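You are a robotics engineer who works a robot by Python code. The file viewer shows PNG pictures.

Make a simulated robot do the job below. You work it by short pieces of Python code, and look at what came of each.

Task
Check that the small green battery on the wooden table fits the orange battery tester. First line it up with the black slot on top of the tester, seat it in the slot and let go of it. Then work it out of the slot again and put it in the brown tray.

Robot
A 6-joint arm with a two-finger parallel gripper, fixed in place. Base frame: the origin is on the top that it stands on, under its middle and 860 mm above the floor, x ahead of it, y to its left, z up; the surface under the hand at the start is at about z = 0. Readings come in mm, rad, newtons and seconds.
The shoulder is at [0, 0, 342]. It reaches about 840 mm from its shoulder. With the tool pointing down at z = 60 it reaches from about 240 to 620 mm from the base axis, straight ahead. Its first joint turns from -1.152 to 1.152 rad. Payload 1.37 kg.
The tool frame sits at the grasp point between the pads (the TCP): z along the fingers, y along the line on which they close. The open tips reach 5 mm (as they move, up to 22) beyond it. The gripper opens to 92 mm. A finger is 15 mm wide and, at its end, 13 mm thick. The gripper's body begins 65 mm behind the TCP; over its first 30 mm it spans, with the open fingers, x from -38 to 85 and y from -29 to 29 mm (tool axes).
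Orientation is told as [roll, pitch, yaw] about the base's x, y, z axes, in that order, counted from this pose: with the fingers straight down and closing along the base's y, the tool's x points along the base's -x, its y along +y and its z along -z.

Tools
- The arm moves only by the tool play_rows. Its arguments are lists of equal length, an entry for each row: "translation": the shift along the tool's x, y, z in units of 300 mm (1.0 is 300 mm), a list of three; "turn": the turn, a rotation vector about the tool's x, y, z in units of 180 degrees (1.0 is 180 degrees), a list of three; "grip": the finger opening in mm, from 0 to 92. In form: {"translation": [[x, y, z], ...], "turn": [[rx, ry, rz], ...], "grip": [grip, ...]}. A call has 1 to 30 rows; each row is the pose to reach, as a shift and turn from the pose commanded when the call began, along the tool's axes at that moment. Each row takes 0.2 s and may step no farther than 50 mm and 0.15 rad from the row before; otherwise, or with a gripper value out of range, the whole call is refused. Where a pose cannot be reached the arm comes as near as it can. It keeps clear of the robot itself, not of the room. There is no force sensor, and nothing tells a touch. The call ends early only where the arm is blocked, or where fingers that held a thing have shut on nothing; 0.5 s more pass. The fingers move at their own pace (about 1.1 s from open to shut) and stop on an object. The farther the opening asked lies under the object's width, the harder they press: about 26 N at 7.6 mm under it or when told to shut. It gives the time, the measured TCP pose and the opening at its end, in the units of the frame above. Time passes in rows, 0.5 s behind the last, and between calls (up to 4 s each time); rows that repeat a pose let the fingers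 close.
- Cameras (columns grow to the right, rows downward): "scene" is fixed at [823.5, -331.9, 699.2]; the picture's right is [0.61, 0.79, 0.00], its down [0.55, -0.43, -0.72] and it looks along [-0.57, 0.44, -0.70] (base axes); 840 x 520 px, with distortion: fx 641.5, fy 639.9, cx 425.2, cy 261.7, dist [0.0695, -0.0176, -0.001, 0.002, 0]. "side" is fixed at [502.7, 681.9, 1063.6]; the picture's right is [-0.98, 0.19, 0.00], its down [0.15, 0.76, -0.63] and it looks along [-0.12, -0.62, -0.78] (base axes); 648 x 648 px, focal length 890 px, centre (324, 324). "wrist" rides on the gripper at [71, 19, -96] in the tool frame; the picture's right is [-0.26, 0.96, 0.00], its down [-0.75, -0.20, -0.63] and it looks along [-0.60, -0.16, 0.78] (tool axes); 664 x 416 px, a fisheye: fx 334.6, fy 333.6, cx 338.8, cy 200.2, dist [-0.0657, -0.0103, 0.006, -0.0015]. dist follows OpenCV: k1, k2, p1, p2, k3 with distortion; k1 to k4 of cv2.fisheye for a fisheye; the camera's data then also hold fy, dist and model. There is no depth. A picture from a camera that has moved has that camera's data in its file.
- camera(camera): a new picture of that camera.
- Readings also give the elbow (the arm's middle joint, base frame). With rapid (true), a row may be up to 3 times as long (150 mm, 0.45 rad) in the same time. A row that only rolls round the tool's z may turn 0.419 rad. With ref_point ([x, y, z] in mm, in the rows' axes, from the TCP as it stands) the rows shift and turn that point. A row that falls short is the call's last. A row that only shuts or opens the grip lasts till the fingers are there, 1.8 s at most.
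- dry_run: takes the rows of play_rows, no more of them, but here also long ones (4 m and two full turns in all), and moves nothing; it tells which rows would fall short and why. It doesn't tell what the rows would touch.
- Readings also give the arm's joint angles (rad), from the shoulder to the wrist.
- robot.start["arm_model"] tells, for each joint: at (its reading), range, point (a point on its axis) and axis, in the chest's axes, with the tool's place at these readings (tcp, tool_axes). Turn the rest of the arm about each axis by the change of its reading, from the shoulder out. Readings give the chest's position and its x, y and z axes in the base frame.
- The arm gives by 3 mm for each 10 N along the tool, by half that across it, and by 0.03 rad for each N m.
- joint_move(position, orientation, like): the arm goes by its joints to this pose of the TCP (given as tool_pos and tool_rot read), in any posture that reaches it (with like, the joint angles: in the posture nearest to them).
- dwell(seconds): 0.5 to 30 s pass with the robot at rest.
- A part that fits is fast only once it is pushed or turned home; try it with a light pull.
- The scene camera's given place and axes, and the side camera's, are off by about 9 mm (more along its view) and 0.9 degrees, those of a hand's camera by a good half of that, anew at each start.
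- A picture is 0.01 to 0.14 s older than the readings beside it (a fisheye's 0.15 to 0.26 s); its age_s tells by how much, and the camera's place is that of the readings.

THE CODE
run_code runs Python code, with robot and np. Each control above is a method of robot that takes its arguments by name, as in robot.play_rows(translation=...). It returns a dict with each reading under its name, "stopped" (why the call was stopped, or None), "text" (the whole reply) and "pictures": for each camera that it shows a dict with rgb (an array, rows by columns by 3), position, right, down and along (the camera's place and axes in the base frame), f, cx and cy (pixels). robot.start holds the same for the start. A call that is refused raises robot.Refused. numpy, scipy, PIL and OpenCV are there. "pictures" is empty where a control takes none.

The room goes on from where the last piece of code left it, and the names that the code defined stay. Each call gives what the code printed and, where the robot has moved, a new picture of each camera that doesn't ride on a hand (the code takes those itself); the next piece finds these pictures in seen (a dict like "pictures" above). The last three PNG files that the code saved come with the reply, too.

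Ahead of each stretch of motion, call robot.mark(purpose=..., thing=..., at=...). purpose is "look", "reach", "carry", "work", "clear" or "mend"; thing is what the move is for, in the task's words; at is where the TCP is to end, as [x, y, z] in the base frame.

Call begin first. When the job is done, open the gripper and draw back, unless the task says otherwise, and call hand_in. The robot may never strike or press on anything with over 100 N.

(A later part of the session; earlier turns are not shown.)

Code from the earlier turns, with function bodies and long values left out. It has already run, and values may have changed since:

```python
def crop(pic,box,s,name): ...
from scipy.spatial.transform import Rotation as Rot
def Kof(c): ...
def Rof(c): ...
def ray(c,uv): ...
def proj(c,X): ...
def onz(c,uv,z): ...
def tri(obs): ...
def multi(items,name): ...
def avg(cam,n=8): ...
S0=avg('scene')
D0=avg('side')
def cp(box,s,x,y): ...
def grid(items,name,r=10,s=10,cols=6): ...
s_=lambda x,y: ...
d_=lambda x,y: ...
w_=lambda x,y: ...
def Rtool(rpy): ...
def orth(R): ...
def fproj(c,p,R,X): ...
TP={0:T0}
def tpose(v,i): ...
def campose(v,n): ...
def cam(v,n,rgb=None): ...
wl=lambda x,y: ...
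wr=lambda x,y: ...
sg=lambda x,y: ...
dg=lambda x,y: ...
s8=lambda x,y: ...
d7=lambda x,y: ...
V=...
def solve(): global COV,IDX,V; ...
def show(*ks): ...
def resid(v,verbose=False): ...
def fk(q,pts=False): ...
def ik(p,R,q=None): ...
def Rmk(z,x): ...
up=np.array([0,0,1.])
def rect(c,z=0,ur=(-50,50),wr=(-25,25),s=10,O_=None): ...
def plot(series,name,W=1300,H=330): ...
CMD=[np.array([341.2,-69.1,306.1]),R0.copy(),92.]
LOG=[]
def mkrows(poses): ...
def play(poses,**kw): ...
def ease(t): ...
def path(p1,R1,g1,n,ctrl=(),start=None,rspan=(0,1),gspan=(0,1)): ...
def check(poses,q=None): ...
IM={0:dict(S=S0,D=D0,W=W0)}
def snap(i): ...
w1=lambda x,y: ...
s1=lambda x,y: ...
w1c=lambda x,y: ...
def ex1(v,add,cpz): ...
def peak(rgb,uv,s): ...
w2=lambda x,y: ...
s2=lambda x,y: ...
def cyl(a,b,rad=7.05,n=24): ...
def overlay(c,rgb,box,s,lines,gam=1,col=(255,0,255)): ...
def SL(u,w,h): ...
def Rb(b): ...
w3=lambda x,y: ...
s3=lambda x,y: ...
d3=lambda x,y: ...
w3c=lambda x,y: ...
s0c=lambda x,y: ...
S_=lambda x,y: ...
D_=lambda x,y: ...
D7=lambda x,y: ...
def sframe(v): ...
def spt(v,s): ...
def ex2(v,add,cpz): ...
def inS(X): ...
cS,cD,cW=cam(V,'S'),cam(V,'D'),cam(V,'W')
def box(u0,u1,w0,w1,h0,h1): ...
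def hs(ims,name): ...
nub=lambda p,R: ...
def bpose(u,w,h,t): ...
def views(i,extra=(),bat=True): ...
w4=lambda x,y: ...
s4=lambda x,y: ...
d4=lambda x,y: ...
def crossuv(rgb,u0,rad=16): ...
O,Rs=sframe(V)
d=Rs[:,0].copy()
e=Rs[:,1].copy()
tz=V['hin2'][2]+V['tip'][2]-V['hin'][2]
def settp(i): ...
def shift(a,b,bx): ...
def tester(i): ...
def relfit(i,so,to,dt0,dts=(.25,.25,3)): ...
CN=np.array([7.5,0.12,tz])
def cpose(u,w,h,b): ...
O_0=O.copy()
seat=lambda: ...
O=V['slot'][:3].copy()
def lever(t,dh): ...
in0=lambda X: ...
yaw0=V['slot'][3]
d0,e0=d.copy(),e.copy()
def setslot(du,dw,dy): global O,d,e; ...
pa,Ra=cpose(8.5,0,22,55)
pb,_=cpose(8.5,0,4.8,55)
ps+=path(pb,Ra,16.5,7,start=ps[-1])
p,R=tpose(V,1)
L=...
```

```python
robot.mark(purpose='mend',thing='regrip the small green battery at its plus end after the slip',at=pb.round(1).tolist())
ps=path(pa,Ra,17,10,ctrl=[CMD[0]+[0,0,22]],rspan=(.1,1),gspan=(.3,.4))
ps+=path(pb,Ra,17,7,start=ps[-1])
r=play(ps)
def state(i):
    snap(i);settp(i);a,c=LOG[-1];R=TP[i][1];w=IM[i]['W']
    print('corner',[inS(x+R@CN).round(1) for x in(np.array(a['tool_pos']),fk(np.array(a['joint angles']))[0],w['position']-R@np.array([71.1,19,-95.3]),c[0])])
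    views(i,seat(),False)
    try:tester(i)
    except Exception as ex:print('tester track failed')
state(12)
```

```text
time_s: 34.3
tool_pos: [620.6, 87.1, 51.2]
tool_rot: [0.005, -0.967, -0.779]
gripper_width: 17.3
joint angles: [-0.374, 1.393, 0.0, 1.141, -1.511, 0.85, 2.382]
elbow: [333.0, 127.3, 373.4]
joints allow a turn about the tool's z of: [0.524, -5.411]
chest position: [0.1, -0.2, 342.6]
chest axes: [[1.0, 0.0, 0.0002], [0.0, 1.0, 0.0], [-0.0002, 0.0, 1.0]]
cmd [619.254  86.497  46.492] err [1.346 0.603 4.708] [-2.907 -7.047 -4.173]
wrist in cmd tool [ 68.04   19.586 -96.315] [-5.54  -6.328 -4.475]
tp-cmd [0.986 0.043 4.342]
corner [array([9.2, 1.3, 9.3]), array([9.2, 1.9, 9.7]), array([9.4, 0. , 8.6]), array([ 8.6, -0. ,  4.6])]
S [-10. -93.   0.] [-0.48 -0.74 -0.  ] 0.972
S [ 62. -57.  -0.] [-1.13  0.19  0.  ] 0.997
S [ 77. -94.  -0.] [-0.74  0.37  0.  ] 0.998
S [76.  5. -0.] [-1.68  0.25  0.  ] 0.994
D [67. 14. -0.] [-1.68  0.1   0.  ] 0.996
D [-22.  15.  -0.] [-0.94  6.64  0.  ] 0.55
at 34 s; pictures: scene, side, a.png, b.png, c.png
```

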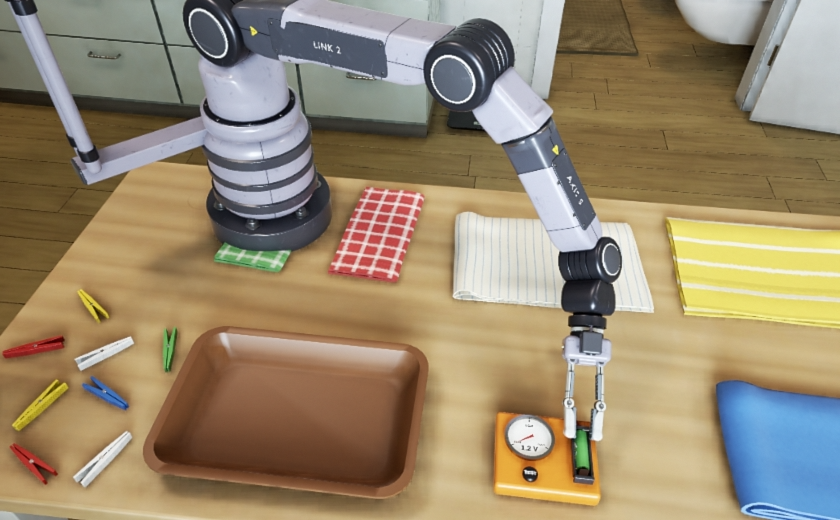

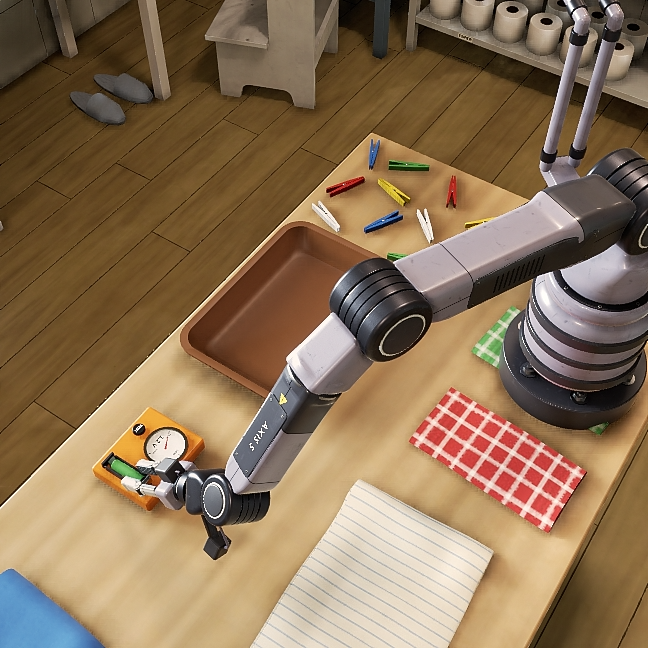

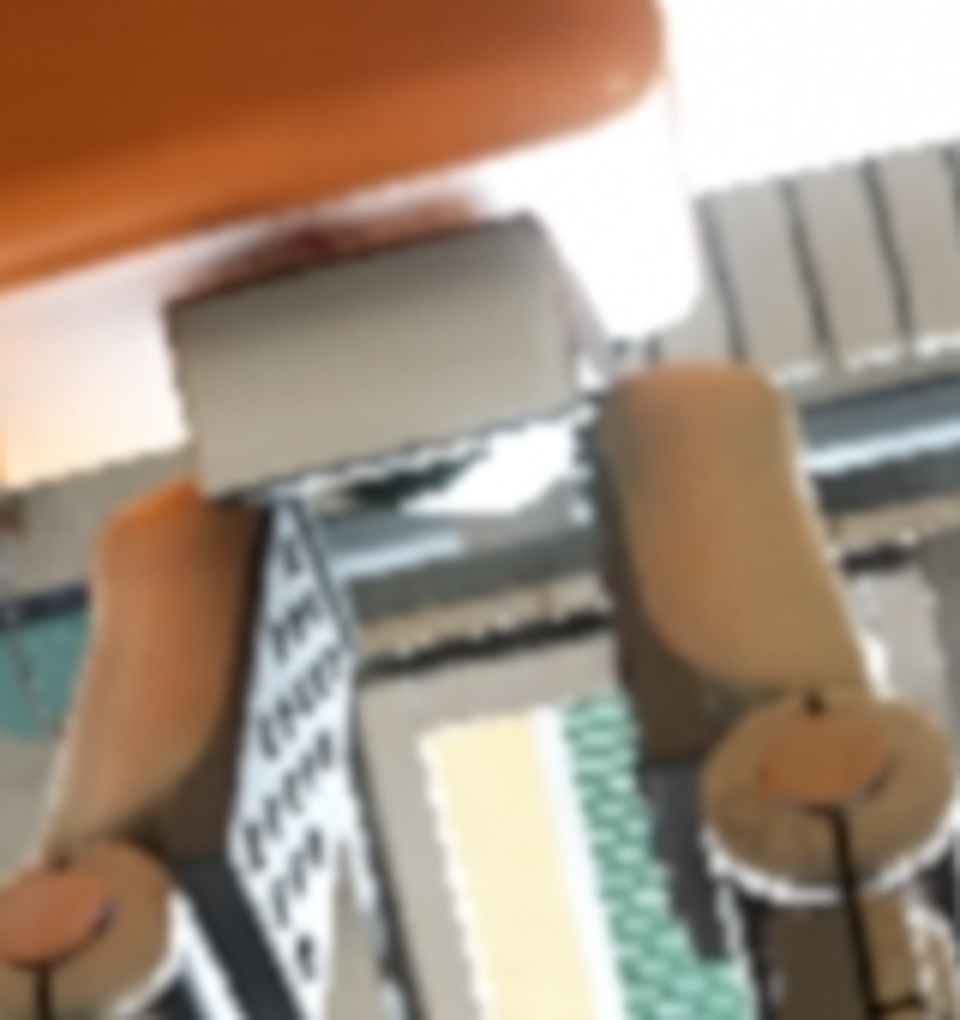

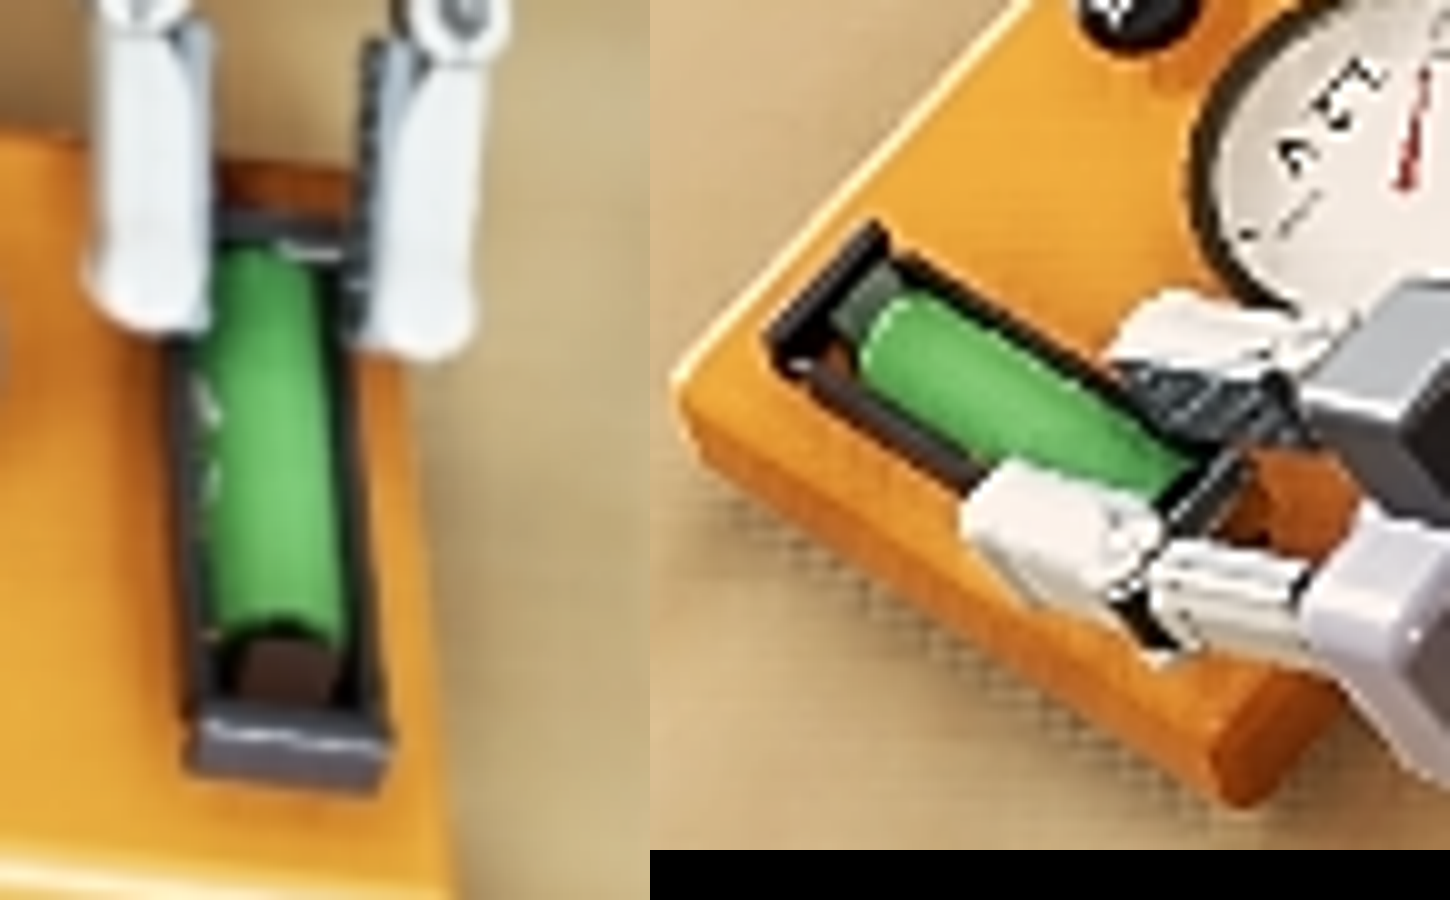

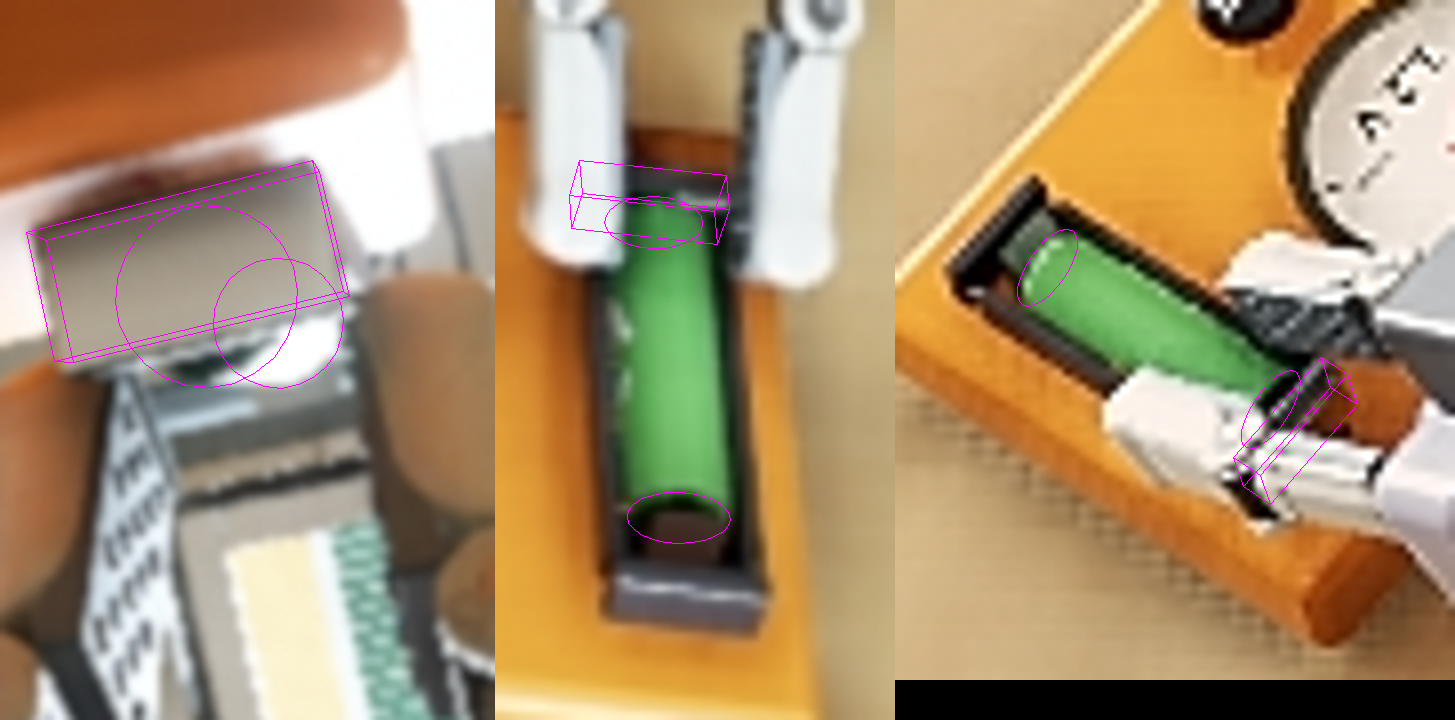

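```python
r=play([(CMD[0],CMD[1],0)])
state(13)
hs([overlay(cS,IM[k]['W']['rgb'],(290,110,405,190),6,[],.8) for k in(12,13)],'a.png')
```

```text
time_s: 35.0
tool_pos: [620.8, 87.1, 51.1]
tool_rot: [0.005, -0.969, -0.778]
gripper_width: 12.8
joint angles: [-0.374, 1.395, 0.0, 1.141, -1.515, 0.852, 2.384]
elbow: [333.0, 127.3, 373.4]
joints allow a turn about the tool's z of: [0.524, -5.411]
chest position: [0.1, -0.2, 342.6]
chest axes: [[1.0, 0.0, 0.0002], [0.0, 1.0, 0.0], [-0.0002, 0.0, 1.0]]
cmd [619.254  86.497  46.492] err [1.546 0.603 4.608] [-4.305 -8.475 -3.17 ]
wrist in cmd tool [ 67.418  21.059 -95.775] [-8.969 -8.901 -2.32 ]
tp-cmd [1.958 0.355 4.581]
corner [array([9.4, 1.5, 9.2]), array([9.4, 1.5, 9.1]), array([10.3,  1.7,  9.2]), array([ 8.7, -0. ,  4.6])]
S [-10. -93.   0.] [-0.42  0.99 -0.  ] 0.977
S [ 62. -57.  -0.] [-0.96  1.97  0.  ] 0.994
S [ 77. -94.  -0.] [-0.64  1.82  0.  ] 0.995
S [76.  5. -0.] [-1.53  1.97  0.  ] 0.992
D [67. 14. -0.] [-1.34  1.93  0.  ] 0.994
D [-22.  15.  -0.] [-0.28  7.67  0.  ] 0.639
at 35 s; pictures: scene, side, b.png, c.png, a.png
```

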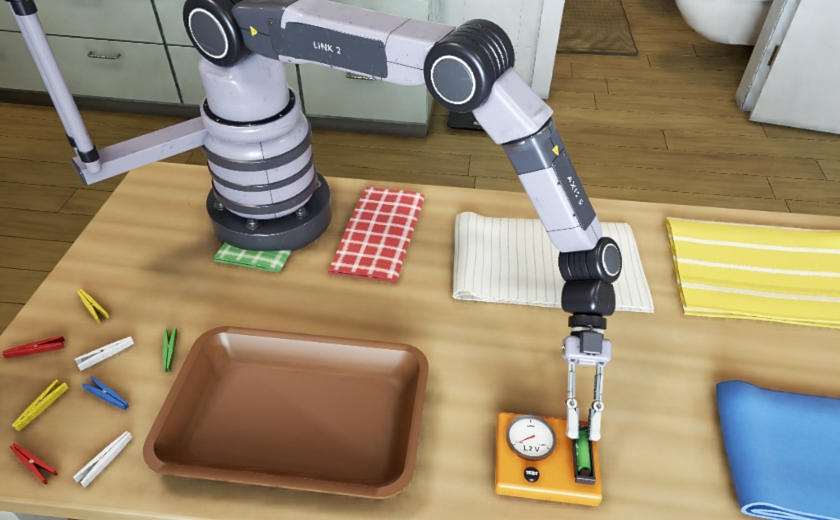

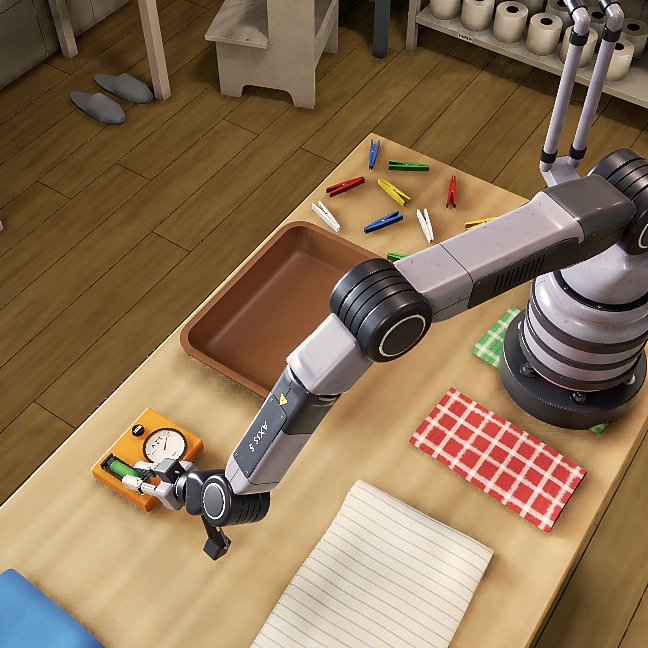

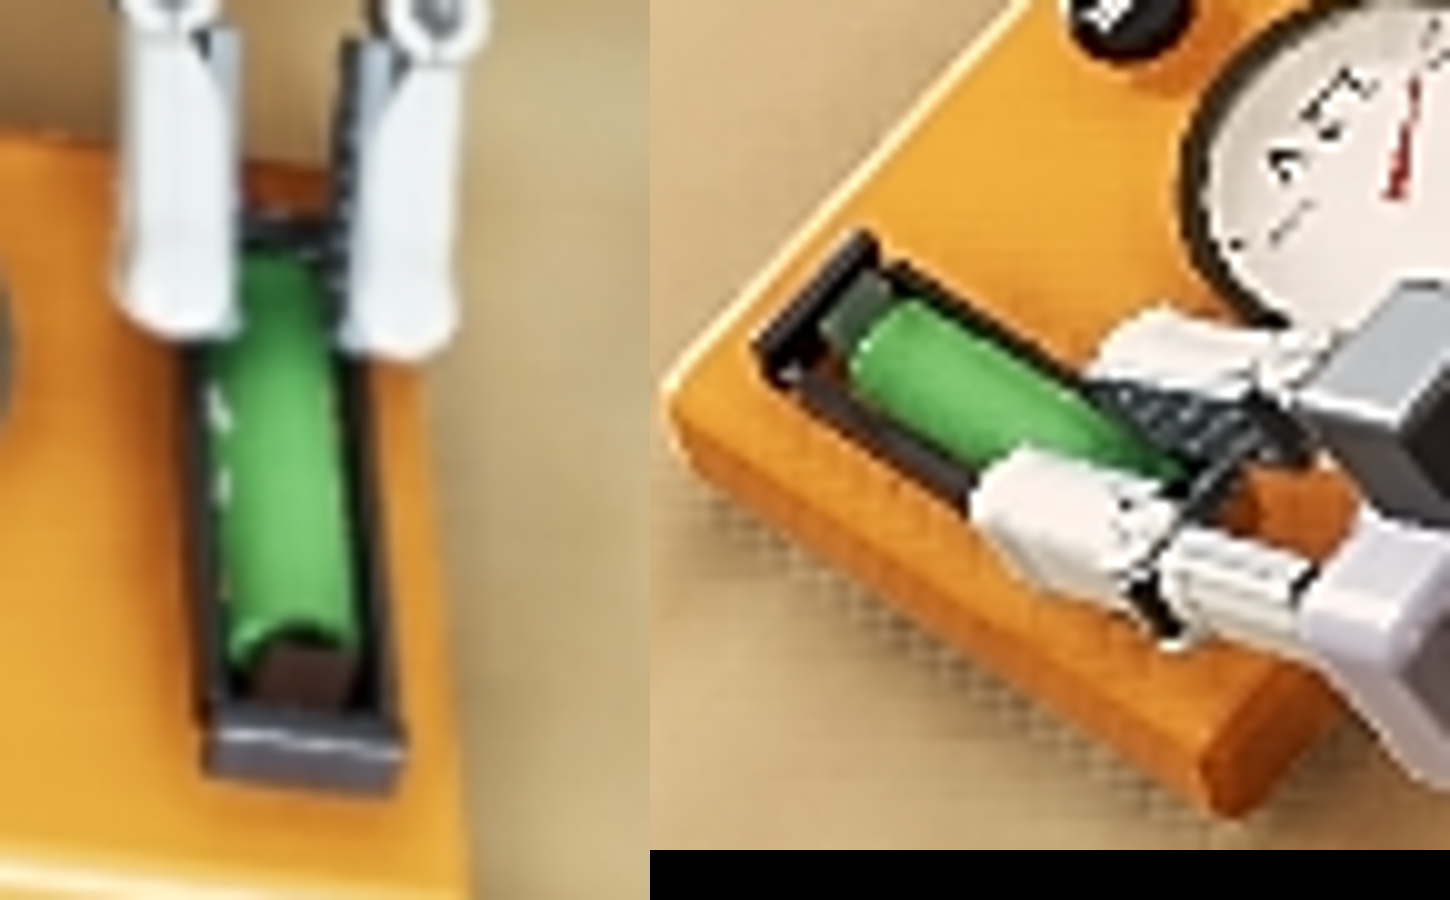

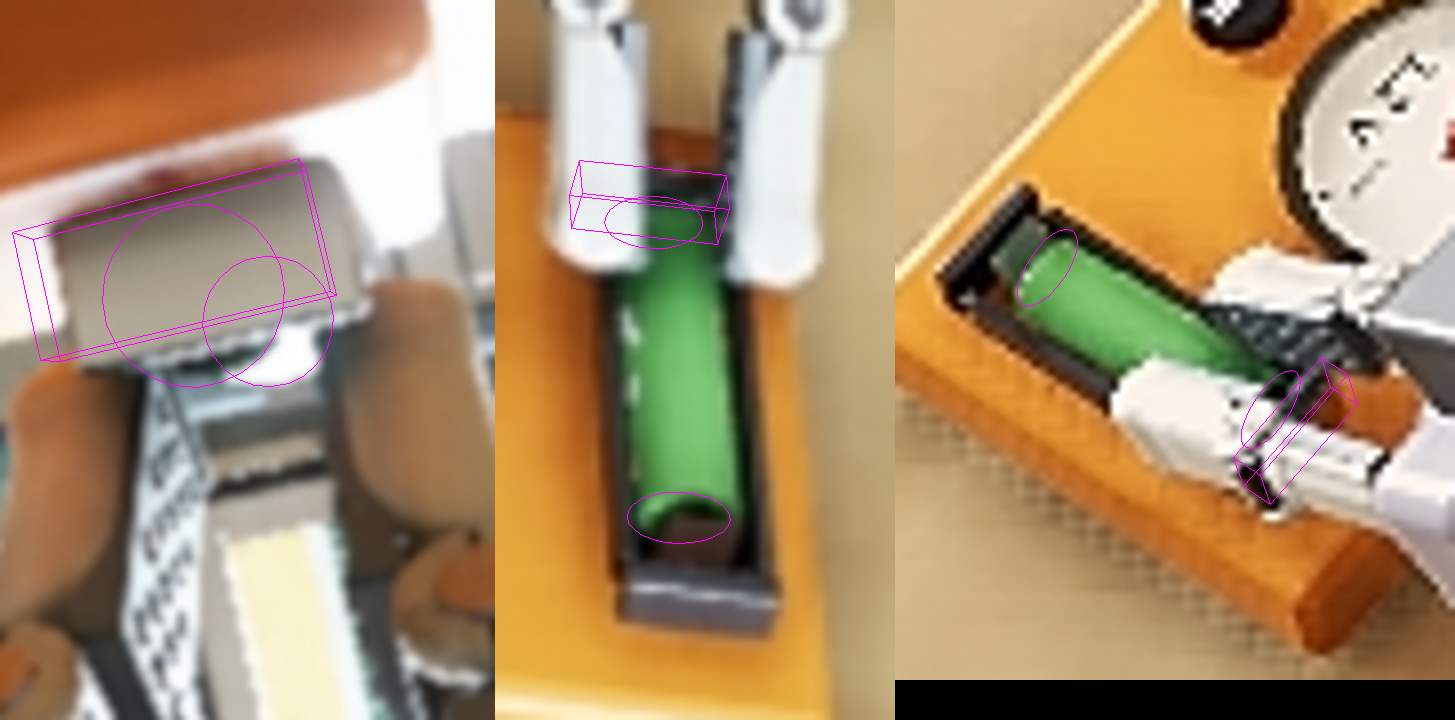

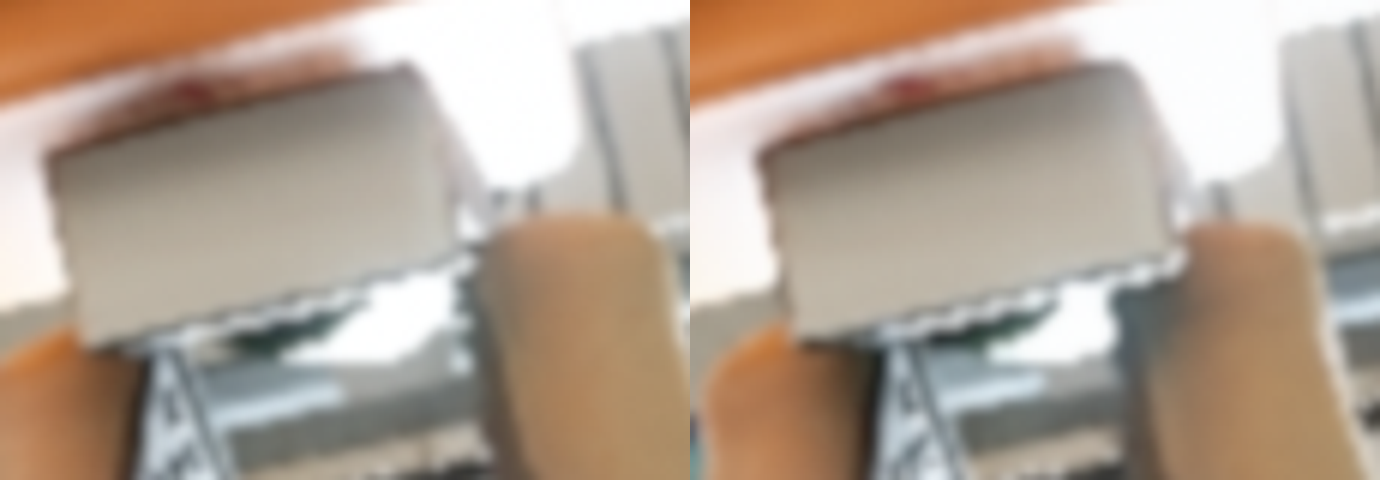

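```python
pl_,Rl=cpose(9.2,.7,14.8,49)
robot.mark(purpose='work',thing='work the small green battery out of the black slot',at=pl_.round(1).tolist())
ps=path(pl_,Rl,0,5,rspan=(.35,1))
r=play(ps)
state(14)
```

```text
time_s: 36.4
tool_pos: [622.0, 86.3, 56.3]
tool_rot: [0.001, -0.857, -0.772]
gripper_width: 0.2
joint angles: [-0.349, 1.349, 0.0, 1.15, -1.386, 0.764, 2.251]
elbow: [334.2, 121.6, 388.6]
joints allow a turn about the tool's z of: [0.698, -5.236]
chest position: [0.1, -0.2, 342.6]
chest axes: [[1.0, 0.0, 0.0], [0.0, 1.0, 0.0], [0.0, 0.0, 1.0]]
cmd [621.652  85.145  57.729] err [ 0.348  1.155 -1.429] [-0.777 -1.739 -0.523]
wrist in cmd tool [ 71.284  19.642 -95.829] [-0.203 -1.43   1.549]
tp-cmd [ 0.243  1.005 -0.53 ]
corner [array([ 8.7,  1.8, 13.1]), array([ 8.9,  1.5, 13.9]), array([ 8.7,  1.4, 14.9]), array([ 9.2,  0.7, 14.5])]
S [-10. -93.   0.] [-0.41 -0.6  -0.  ] 0.904
S [ 62. -57.  -0.] [-1.1   1.59  0.  ] 0.992
S [ 77. -94.  -0.] [-0.63  1.5  -0.  ] 0.993
S [76.  5. -0.] [-2.08  1.63  0.  ] 0.993
D [67. 14. -0.] [-1.98  1.4   0.  ] 0.994
D [-22.  15.  -0.] [-1.48  2.35  0.  ] 0.784
at 36 s; pictures: scene, side, a.png, b.png, c.png
```

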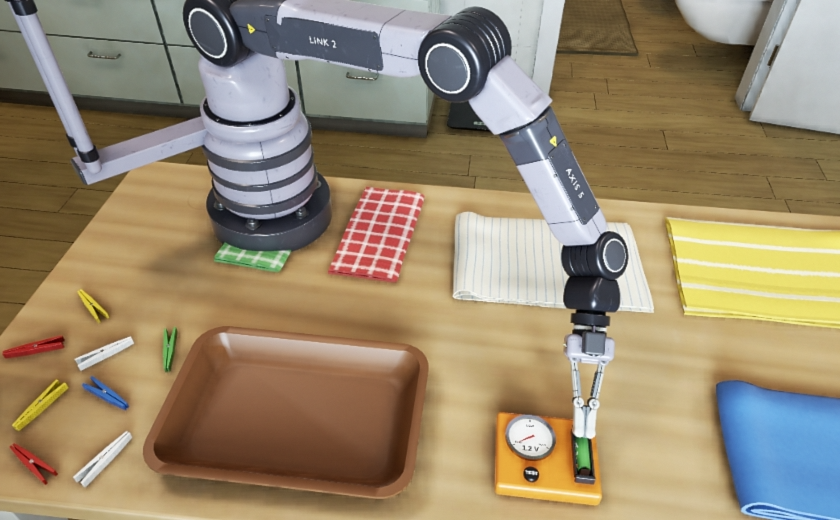

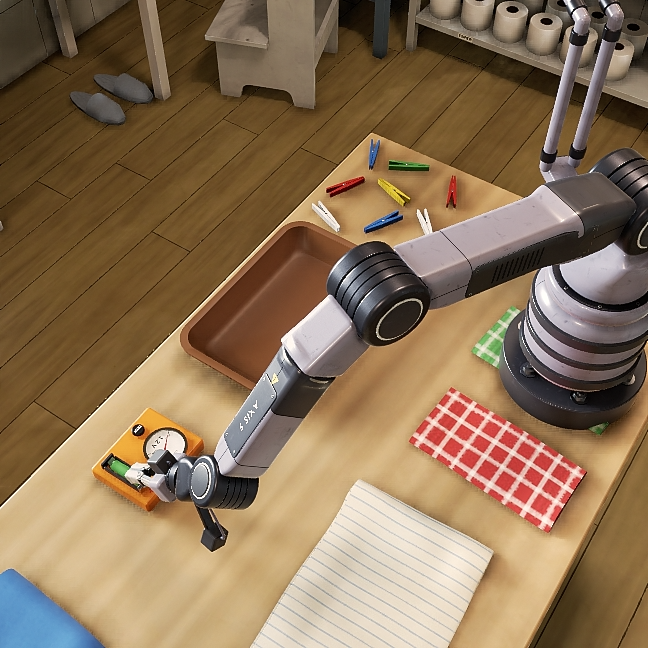

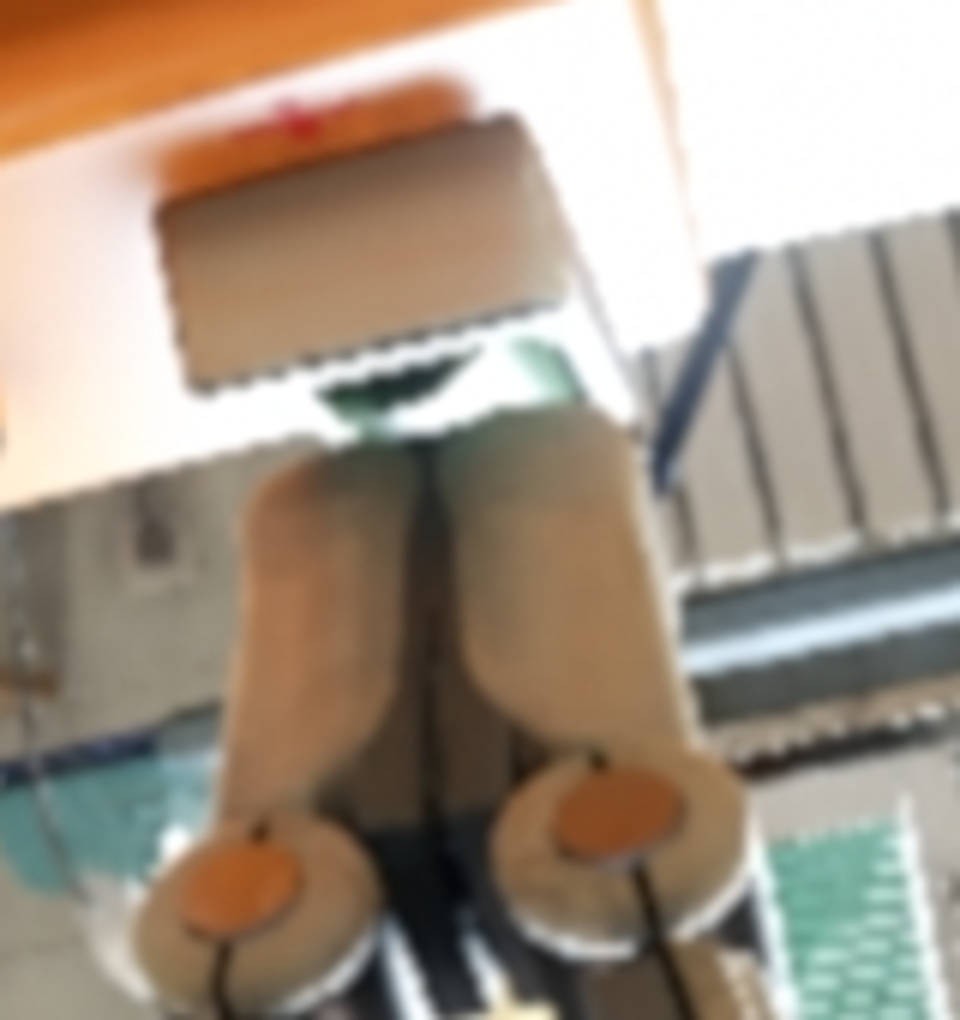

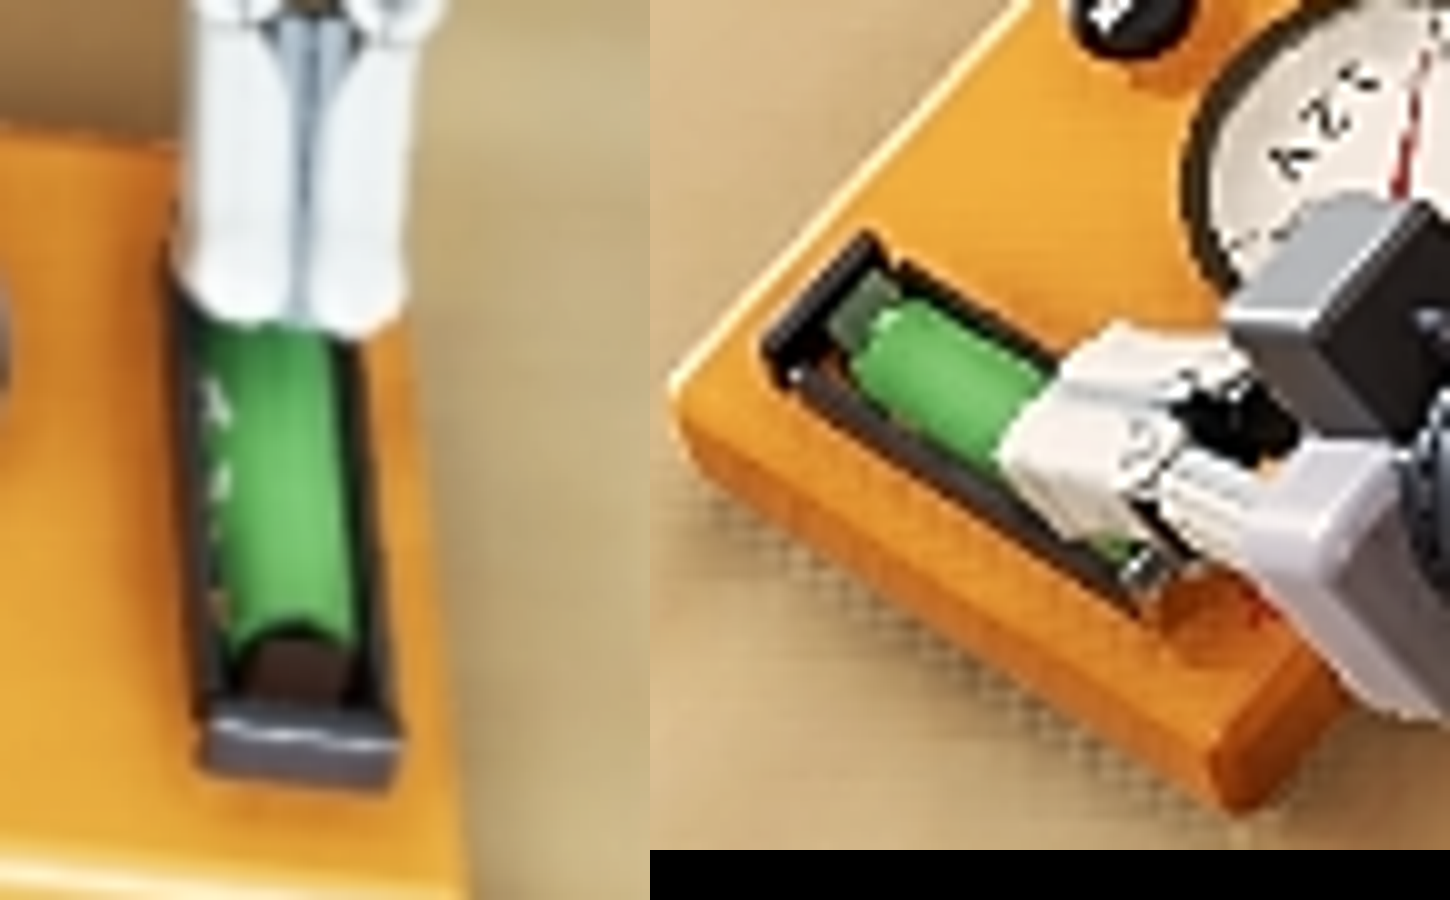

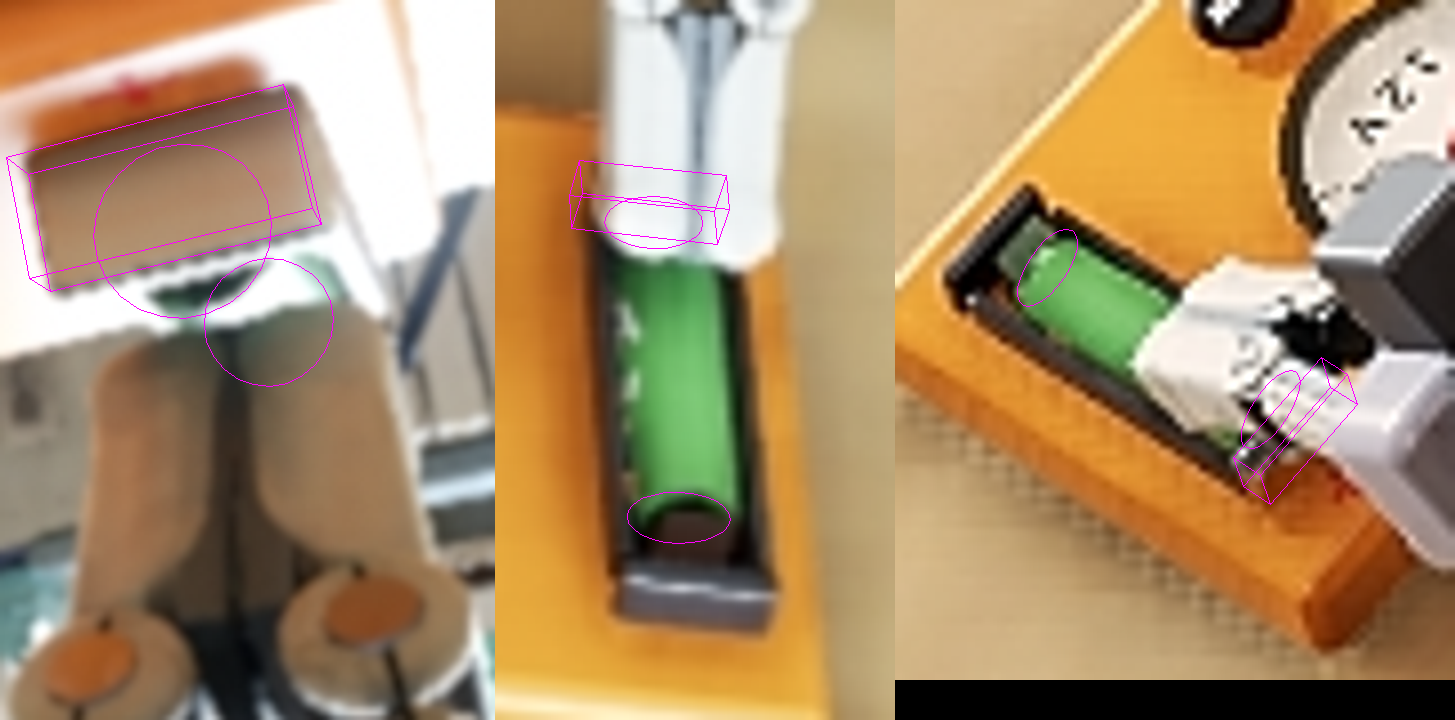

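```python
setslot(-1.95,.55,14.3)
OFF=np.array([.3,.8,.2])
CM=np.array([-7.5,0,tz]);TC=np.array([0,0,tz])
def Rflip(b,roll=np.pi):return Rb(b)@Rot.from_rotvec([0,0,-roll]).as_matrix()
def mpose(u,w,h,b):
    R=Rflip(b);return SL(u,w,h)-R@CM-OFF,R
pa,Ra=mpose(25,0,19,80)
def trap(t,a=.15):
    v=1/(1-a);return v*t*t/(2*a) if t<a else (1-v*(1-t)**2/(2*a) if t>1-a else v*(t-a/2))
c0=CMD[0]+CMD[1]@TC;c1=pa+Ra@TC;ps=[];n=30
dR=Rot.from_matrix(CMD[1]@Rb(49).T).as_rotvec()
for i in range(1,n+1):
    t=i/n;s=trap(np.clip((t-.03)/.97,0,1));b=49+31*ease(np.clip((t-.3)/.7,0,1))
    R=Rot.from_rotvec(dR*(1-s)).as_matrix()@Rflip(b,np.pi*s)
    c=c0+(c1-c0)*ease(t)+up*22*np.sin(np.pi*t)**1.0
    ps.append((c-R@TC,R,0 if i<5 else 16.5))
check(ps);print(robot.dry_run(**mkrows(ps))['text'])
print([round(min(inS(p+R@[x,y,22])[2] for x in(-7.5,7.5) for y in(-g/2-13,g/2+13)),0) for p,R,g in ps])
print([round(min((p+R@[104,y,-117])[2] for y in(5,40)),0) for p,R,g in ps])
pb,Rb2=mpose(25,0,8,80);q,_=ik(pb,Rb2,[-.4,1.5,0,1,-1.8,1.2,-.6]);print(q,fk(q,True),[inS(x) for x in fk(q,True)[5:]],(pb+Rb2@[-38,0,-65]))
```

```text
[621.7  85.1  60. ] 0 step 2.3 0.000 [-0.35  1.34  1.16 -1.38  0.76  2.24] er 0.0 low 38.5
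[621.8  85.   62.4] 0 step 2.3 0.017 [-0.35  1.33  1.16 -1.38  0.76  2.22] er 0.0 low 40.5
[621.9  84.9  64.7] 0 step 2.3 0.047 [-0.35  1.33  1.16 -1.38  0.76  2.18] er 0.0 low 41.9
[622.1  84.7  67. ] 0 step 2.3 0.076 [-0.35  1.32  1.17 -1.38  0.76  2.1 ] er 0.0 low 43.0
[622.3  84.5  69.2] 16.5 step 2.2 0.105 [-0.35  1.32  1.17 -1.38  0.76  1.99] er 0.0 low 44.3
[622.6  84.2  71.3] 16.5 step 2.1 0.126 [-0.35  1.31  1.17 -1.37  0.76  1.86] er 0.0 low 45.8
[622.9  83.9  73.3] 16.5 step 2.0 0.127 [-0.34  1.31  1.18 -1.37  0.76  1.73] er 0.0 low 46.2
[623.2  83.6  75.1] 16.5 step 1.9 0.127 [-0.34  1.31  1.18 -1.37  0.76  1.6 ] er 0.0 low 46.7
[623.6  83.3  76.8] 16.5 step 1.8 0.127 [-0.34  1.3   1.18 -1.37  0.76  1.47] er 0.0 low 47.3
[624.   82.9  78.3] 16.5 step 1.5 0.127 [-0.34  1.3   1.18 -1.37  0.77  1.34] er 0.0 low 47.9
[624.3  82.6  79.4] 16.5 step 1.2 0.128 [-0.34  1.3   1.18 -1.38  0.77  1.23] er 0.0 low 48.5
[624.6  82.4  80.3] 16.5 step 0.9 0.128 [-0.35  1.3   1.18 -1.41  0.78  1.12] er 0.0 low 49.0
[624.8  82.1  80.8] 16.5 step 0.6 0.129 [-0.35  1.31  1.19 -1.43  0.8   1.02] er 0.0 low 49.5
[625.   81.9  81.1] 16.5 step 0.4 0.130 [-0.36  1.31  1.19 -1.46  0.82  0.92] er 0.0 low 50.1
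[625.2  81.7  81. ] 16.5 step 0.3 0.131 [-0.36  1.32  1.19 -1.5   0.84  0.83] er 0.0 low 50.6
[625.4  81.6  80.6] 16.5 step 0.5 0.131 [-0.37  1.33  1.19 -1.53  0.86  0.73] er 0.0 low 50.4
[625.6  81.4  79.9] 16.5 step 0.7 0.132 [-0.37  1.35  1.18 -1.57  0.89  0.64] er 0.0 low 49.5
[625.7  81.3  78.9] 16.5 step 1.0 0.132 [-0.38  1.36  1.18 -1.6   0.93  0.54] er 0.0 low 48.6
[625.9  81.1  77.7] 16.5 step 1.3 0.133 [-0.38  1.38  1.17 -1.63  0.96  0.45] er 0.0 low 47.8
[626.   81.   76.2] 16.5 step 1.5 0.133 [-0.39  1.4   1.16 -1.67  0.99  0.35] er 0.0 low 47.1
[626.2  80.8  74.4] 16.5 step 1.7 0.133 [-0.39  1.42  1.15 -1.69  1.03  0.24] er 0.0 low 46.7
[626.4  80.6  72.5] 16.5 step 1.9 0.132 [-0.4   1.44  1.14 -1.72  1.06  0.13] er 0.0 low 46.3
[626.5  80.5  70.4] 16.5 step 2.1 0.132 [-0.4   1.46  1.12 -1.74  1.09  0.02] er 0.0 low 45.1
[626.7  80.3  68.2] 16.5 step 2.3 0.131 [-0.4   1.48  1.1  -1.76  1.12 -0.09] er 0.0 low 41.0
[626.9  80.2  65.8] 16.5 step 2.4 0.131 [-0.4   1.5   1.08 -1.78  1.15 -0.21] er 0.0 low 37.7
[627.   80.   63.4] 16.5 step 2.4 0.128 [-0.41  1.52  1.06 -1.79  1.17 -0.33] er 0.0 low 35.4
[627.1  79.9  60.9] 16.5 step 2.5 0.104 [-0.41  1.54  1.05 -1.8   1.19 -0.42] er 0.0 low 33.5
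[627.2  79.8  58.5] 16.5 step 2.5 0.075 [-0.41  1.55  1.03 -1.81  1.2  -0.49] er 0.0 low 31.7
[627.3  79.8  56. ] 16.5 step 2.4 0.045 [-0.41  1.57  1.02 -1.82  1.21 -0.54] er 0.0 low 29.7
[627.3  79.8  53.7] 16.5 step 2.4 0.015 [-0.41  1.58  1.01 -1.82  1.21 -0.55] er 0.0 low 27.6
would fall short: row 30 (row 30: joint 6 at its end (1 is at the shoulder); short by 2.0 mm and 2.618 rad; another posture of the arm reaches the last pose)
[np.float64(16.0), np.float64(18.0), np.float64(20.0), np.float64(22.0), np.float64(21.0), np.float64(22.0), np.float64(22.0), np.float64(23.0), np.float64(23.0), np.float64(24.0), np.float64(25.0), np.float64(25.0), np.float64(26.0), np.float64(26.0), np.float64(27.0), np.float64(27.0), np.float64(26.0), np.float64(25.0), np.float64(24.0), np.float64(23.0), np.float64(23.0), np.float64(22.0), np.float64(22.0), np.float64(22.0), np.float64(22.0), np.float64(23.0), np.float64(23.0), np.float64(22.0), np.float64(21.0), np.float64(19.0)]
[np.float64(58.0), np.float64(60.0), np.float64(61.0), np.float64(62.0), np.float64(62.0), np.float64(64.0), np.float64(67.0), np.float64(71.0), np.float64(76.0), np.float64(81.0), np.float64(87.0), np.float64(92.0), np.float64(98.0), np.float64(104.0), np.float64(110.0), np.float64(117.0), np.float64(124.0), np.float64(131.0), np.float64(138.0), np.float64(146.0), np.float64(153.0), np.float64(160.0), np.float64(166.0), np.float64(171.0), np.float64(176.0), np.float64(179.0), np.float64(181.0), np.float64(180.0), np.float64(179.0), np.float64(176.0)]
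[-0.409  1.61   0.     0.966 -1.815  1.214 -0.557] [[  0.      0.    220.   ]
 [  0.      0.    342.   ]
 [ 98.565  42.756 337.856]
 [327.502 141.99  297.682]
 [395.485 171.51  237.954]
 [489.698 212.326  76.354]
 [537.968 165.902  64.571]] [array([-184.958,   -0.802,   52.471]), array([-117.987,   -0.734,   40.688])] [576.437 128.759  16.556]
at 36 s; pictures: scene, side
```

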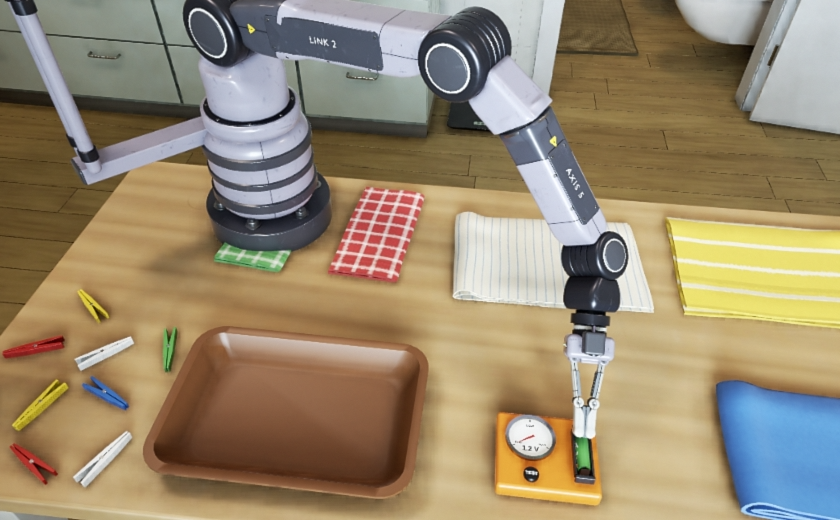

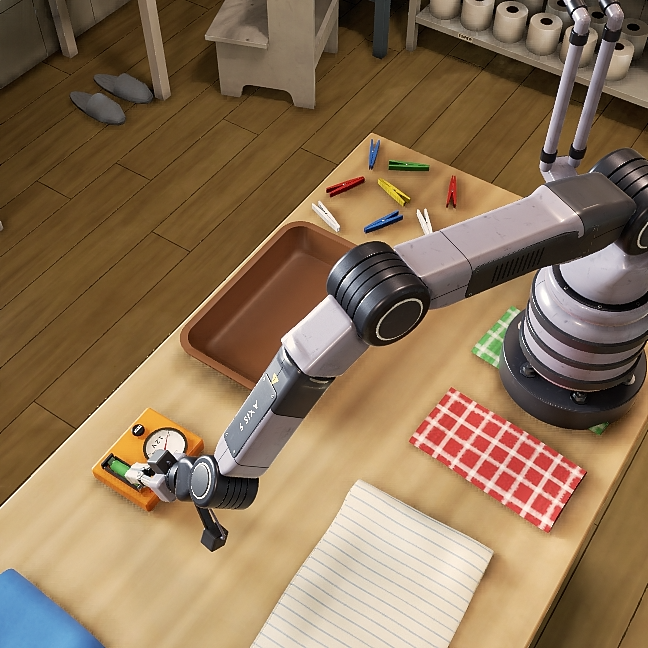

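```python
def mkrows(poses):
    p0,Rc,_=CMD;tr=[];prev=np.zeros(3)
    for p,R,g in poses:
        v=Rot.from_matrix(Rc.T@R).as_rotvec();a=np.linalg.norm(v)
        if a>2 and v@prev<0:v=v*(a-2*np.pi)/a
        prev=v;tr.append((v/np.pi).tolist())
    return dict(translation=[(Rc.T@(p-p0)/300).tolist() for p,R,g in poses],turn=tr,grip=[float(g) for p,R,g in poses])
ps=[]
for i in range(1,n+1):
    t=i/n;s=trap(np.clip((t-.03)/.97,0,1));b=49+31*ease(np.clip((t-.3)/.7,0,1))
    R=Rot.from_rotvec(dR*(1-s)).as_matrix()@Rflip(b,np.pi*s)
    c=c0+(c1-c0)*ease(t)+up*22*ease(min(t/.25,1))*ease(min((1-t)/.3,1))
    ps.append((c-R@TC,R,0 if i<6 else 16.5))
print(mkrows(ps)['turn'][-3:]);print(robot.dry_run(**mkrows(ps))['text'])
print([int(min(inS(p+R@[x,y,22])[2] for x in(-7.5,7.5) for y in(-g/2-13,g/2+13))) for p,R,g in ps])
```

```text
[[0.2560021658585418, -0.009100842143756296, -0.9486574747338208], [0.26445877217774855, -0.0036226634536831266, -0.9602994367198068], [0.2673771436356173, -0.0017158045988918832, -0.9641308328552591]]
every row is in reach
[14, 17, 21, 24, 28, 28, 29, 28, 27, 26, 26, 26, 26, 26, 26, 26, 26, 25, 25, 26, 26, 27, 26, 25, 24, 22, 21, 20, 19, 18]
at 36 s; pictures: scene, side
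```

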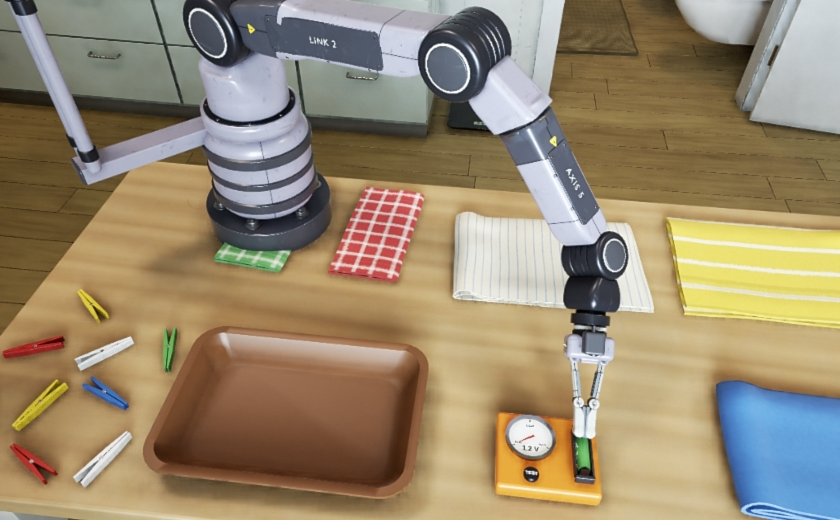

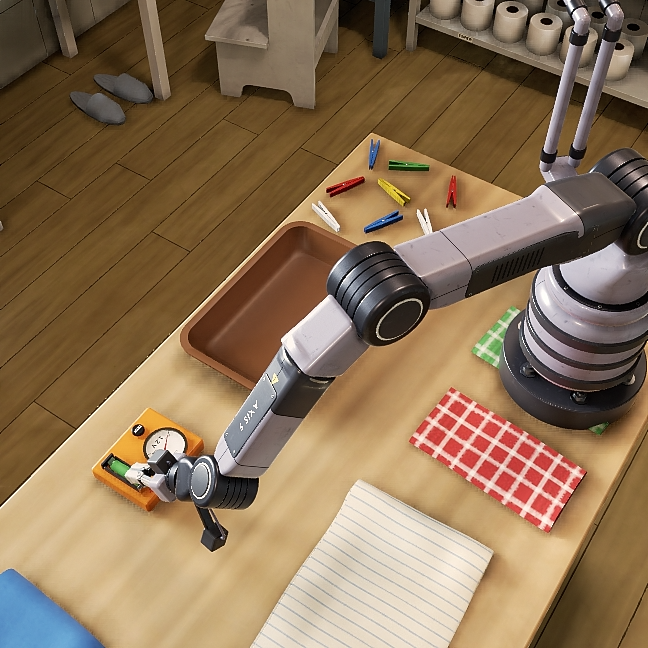

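```python
ps=[(p_,R_,16.5) for p_,R_,g in ps]
robot.mark(purpose='mend',thing='regrip the small green battery with the long edges of the pads',at=pb.round(1).tolist())
r=play(ps);print(r['stopped'])
CN=CM.copy()
state(15)
hs([overlay(cam(V,'W15'),IM[15]['W']['rgb'],(280,130,430,290),4.7,L,.8) for L in([],seat()+box(-5.7,0,-10.9,10.9,0,10.7))],'a.png')
```

```text
time_s: 42.5
tool_pos: [627.4, 79.9, 53.6]
tool_rot: [-0.024, 1.397, 2.349]
gripper_width: 16.0
joint angles: [-0.408, 1.578, 0.0, 1.0, -1.817, 1.215, -0.55]
elbow: [332.3, 141.3, 310.6]
joints allow a turn about the tool's z of: [3.491, -2.443]
chest position: [0.1, -0.2, 342.6]
chest axes: [[1.0, 0.0, 0.0], [0.0, 1.0, 0.0], [0.0, 0.0, 1.0]]
cmd [627.281  79.76   53.692] err [ 0.119  0.14  -0.092] [ 2.439 -3.448 -2.034]
None
wrist in cmd tool [ 70.893  20.18  -94.402] [ 2.283 -0.852  0.323]
tp-cmd [ 0.03  -0.578 -0.199]
corner [array([25.3, -0.6, 18.7]), array([26.2, -0.5, 18.9]), array([26.2, -1.7, 18.5]), array([25.3, -0.8, 18.8])]
S [-10. -95.   0.] [-0.56  0.43  0.  ] 0.969
S [ 61. -59.  -0.] [-1.08  1.61  0.  ] 0.992
S [ 77. -96.  -0.] [-0.6   1.53  0.  ] 0.993
S [75.  4. -0.] [-2.06  1.68  0.  ] 0.992
D [67. 12. -0.] [-1.97  1.36  0.  ] 0.994
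D [-22.  14.  -0.] [-1.83  6.36  0.  ] 0.442
at 42 s; pictures: scene, side, b.png, c.png, a.png
```

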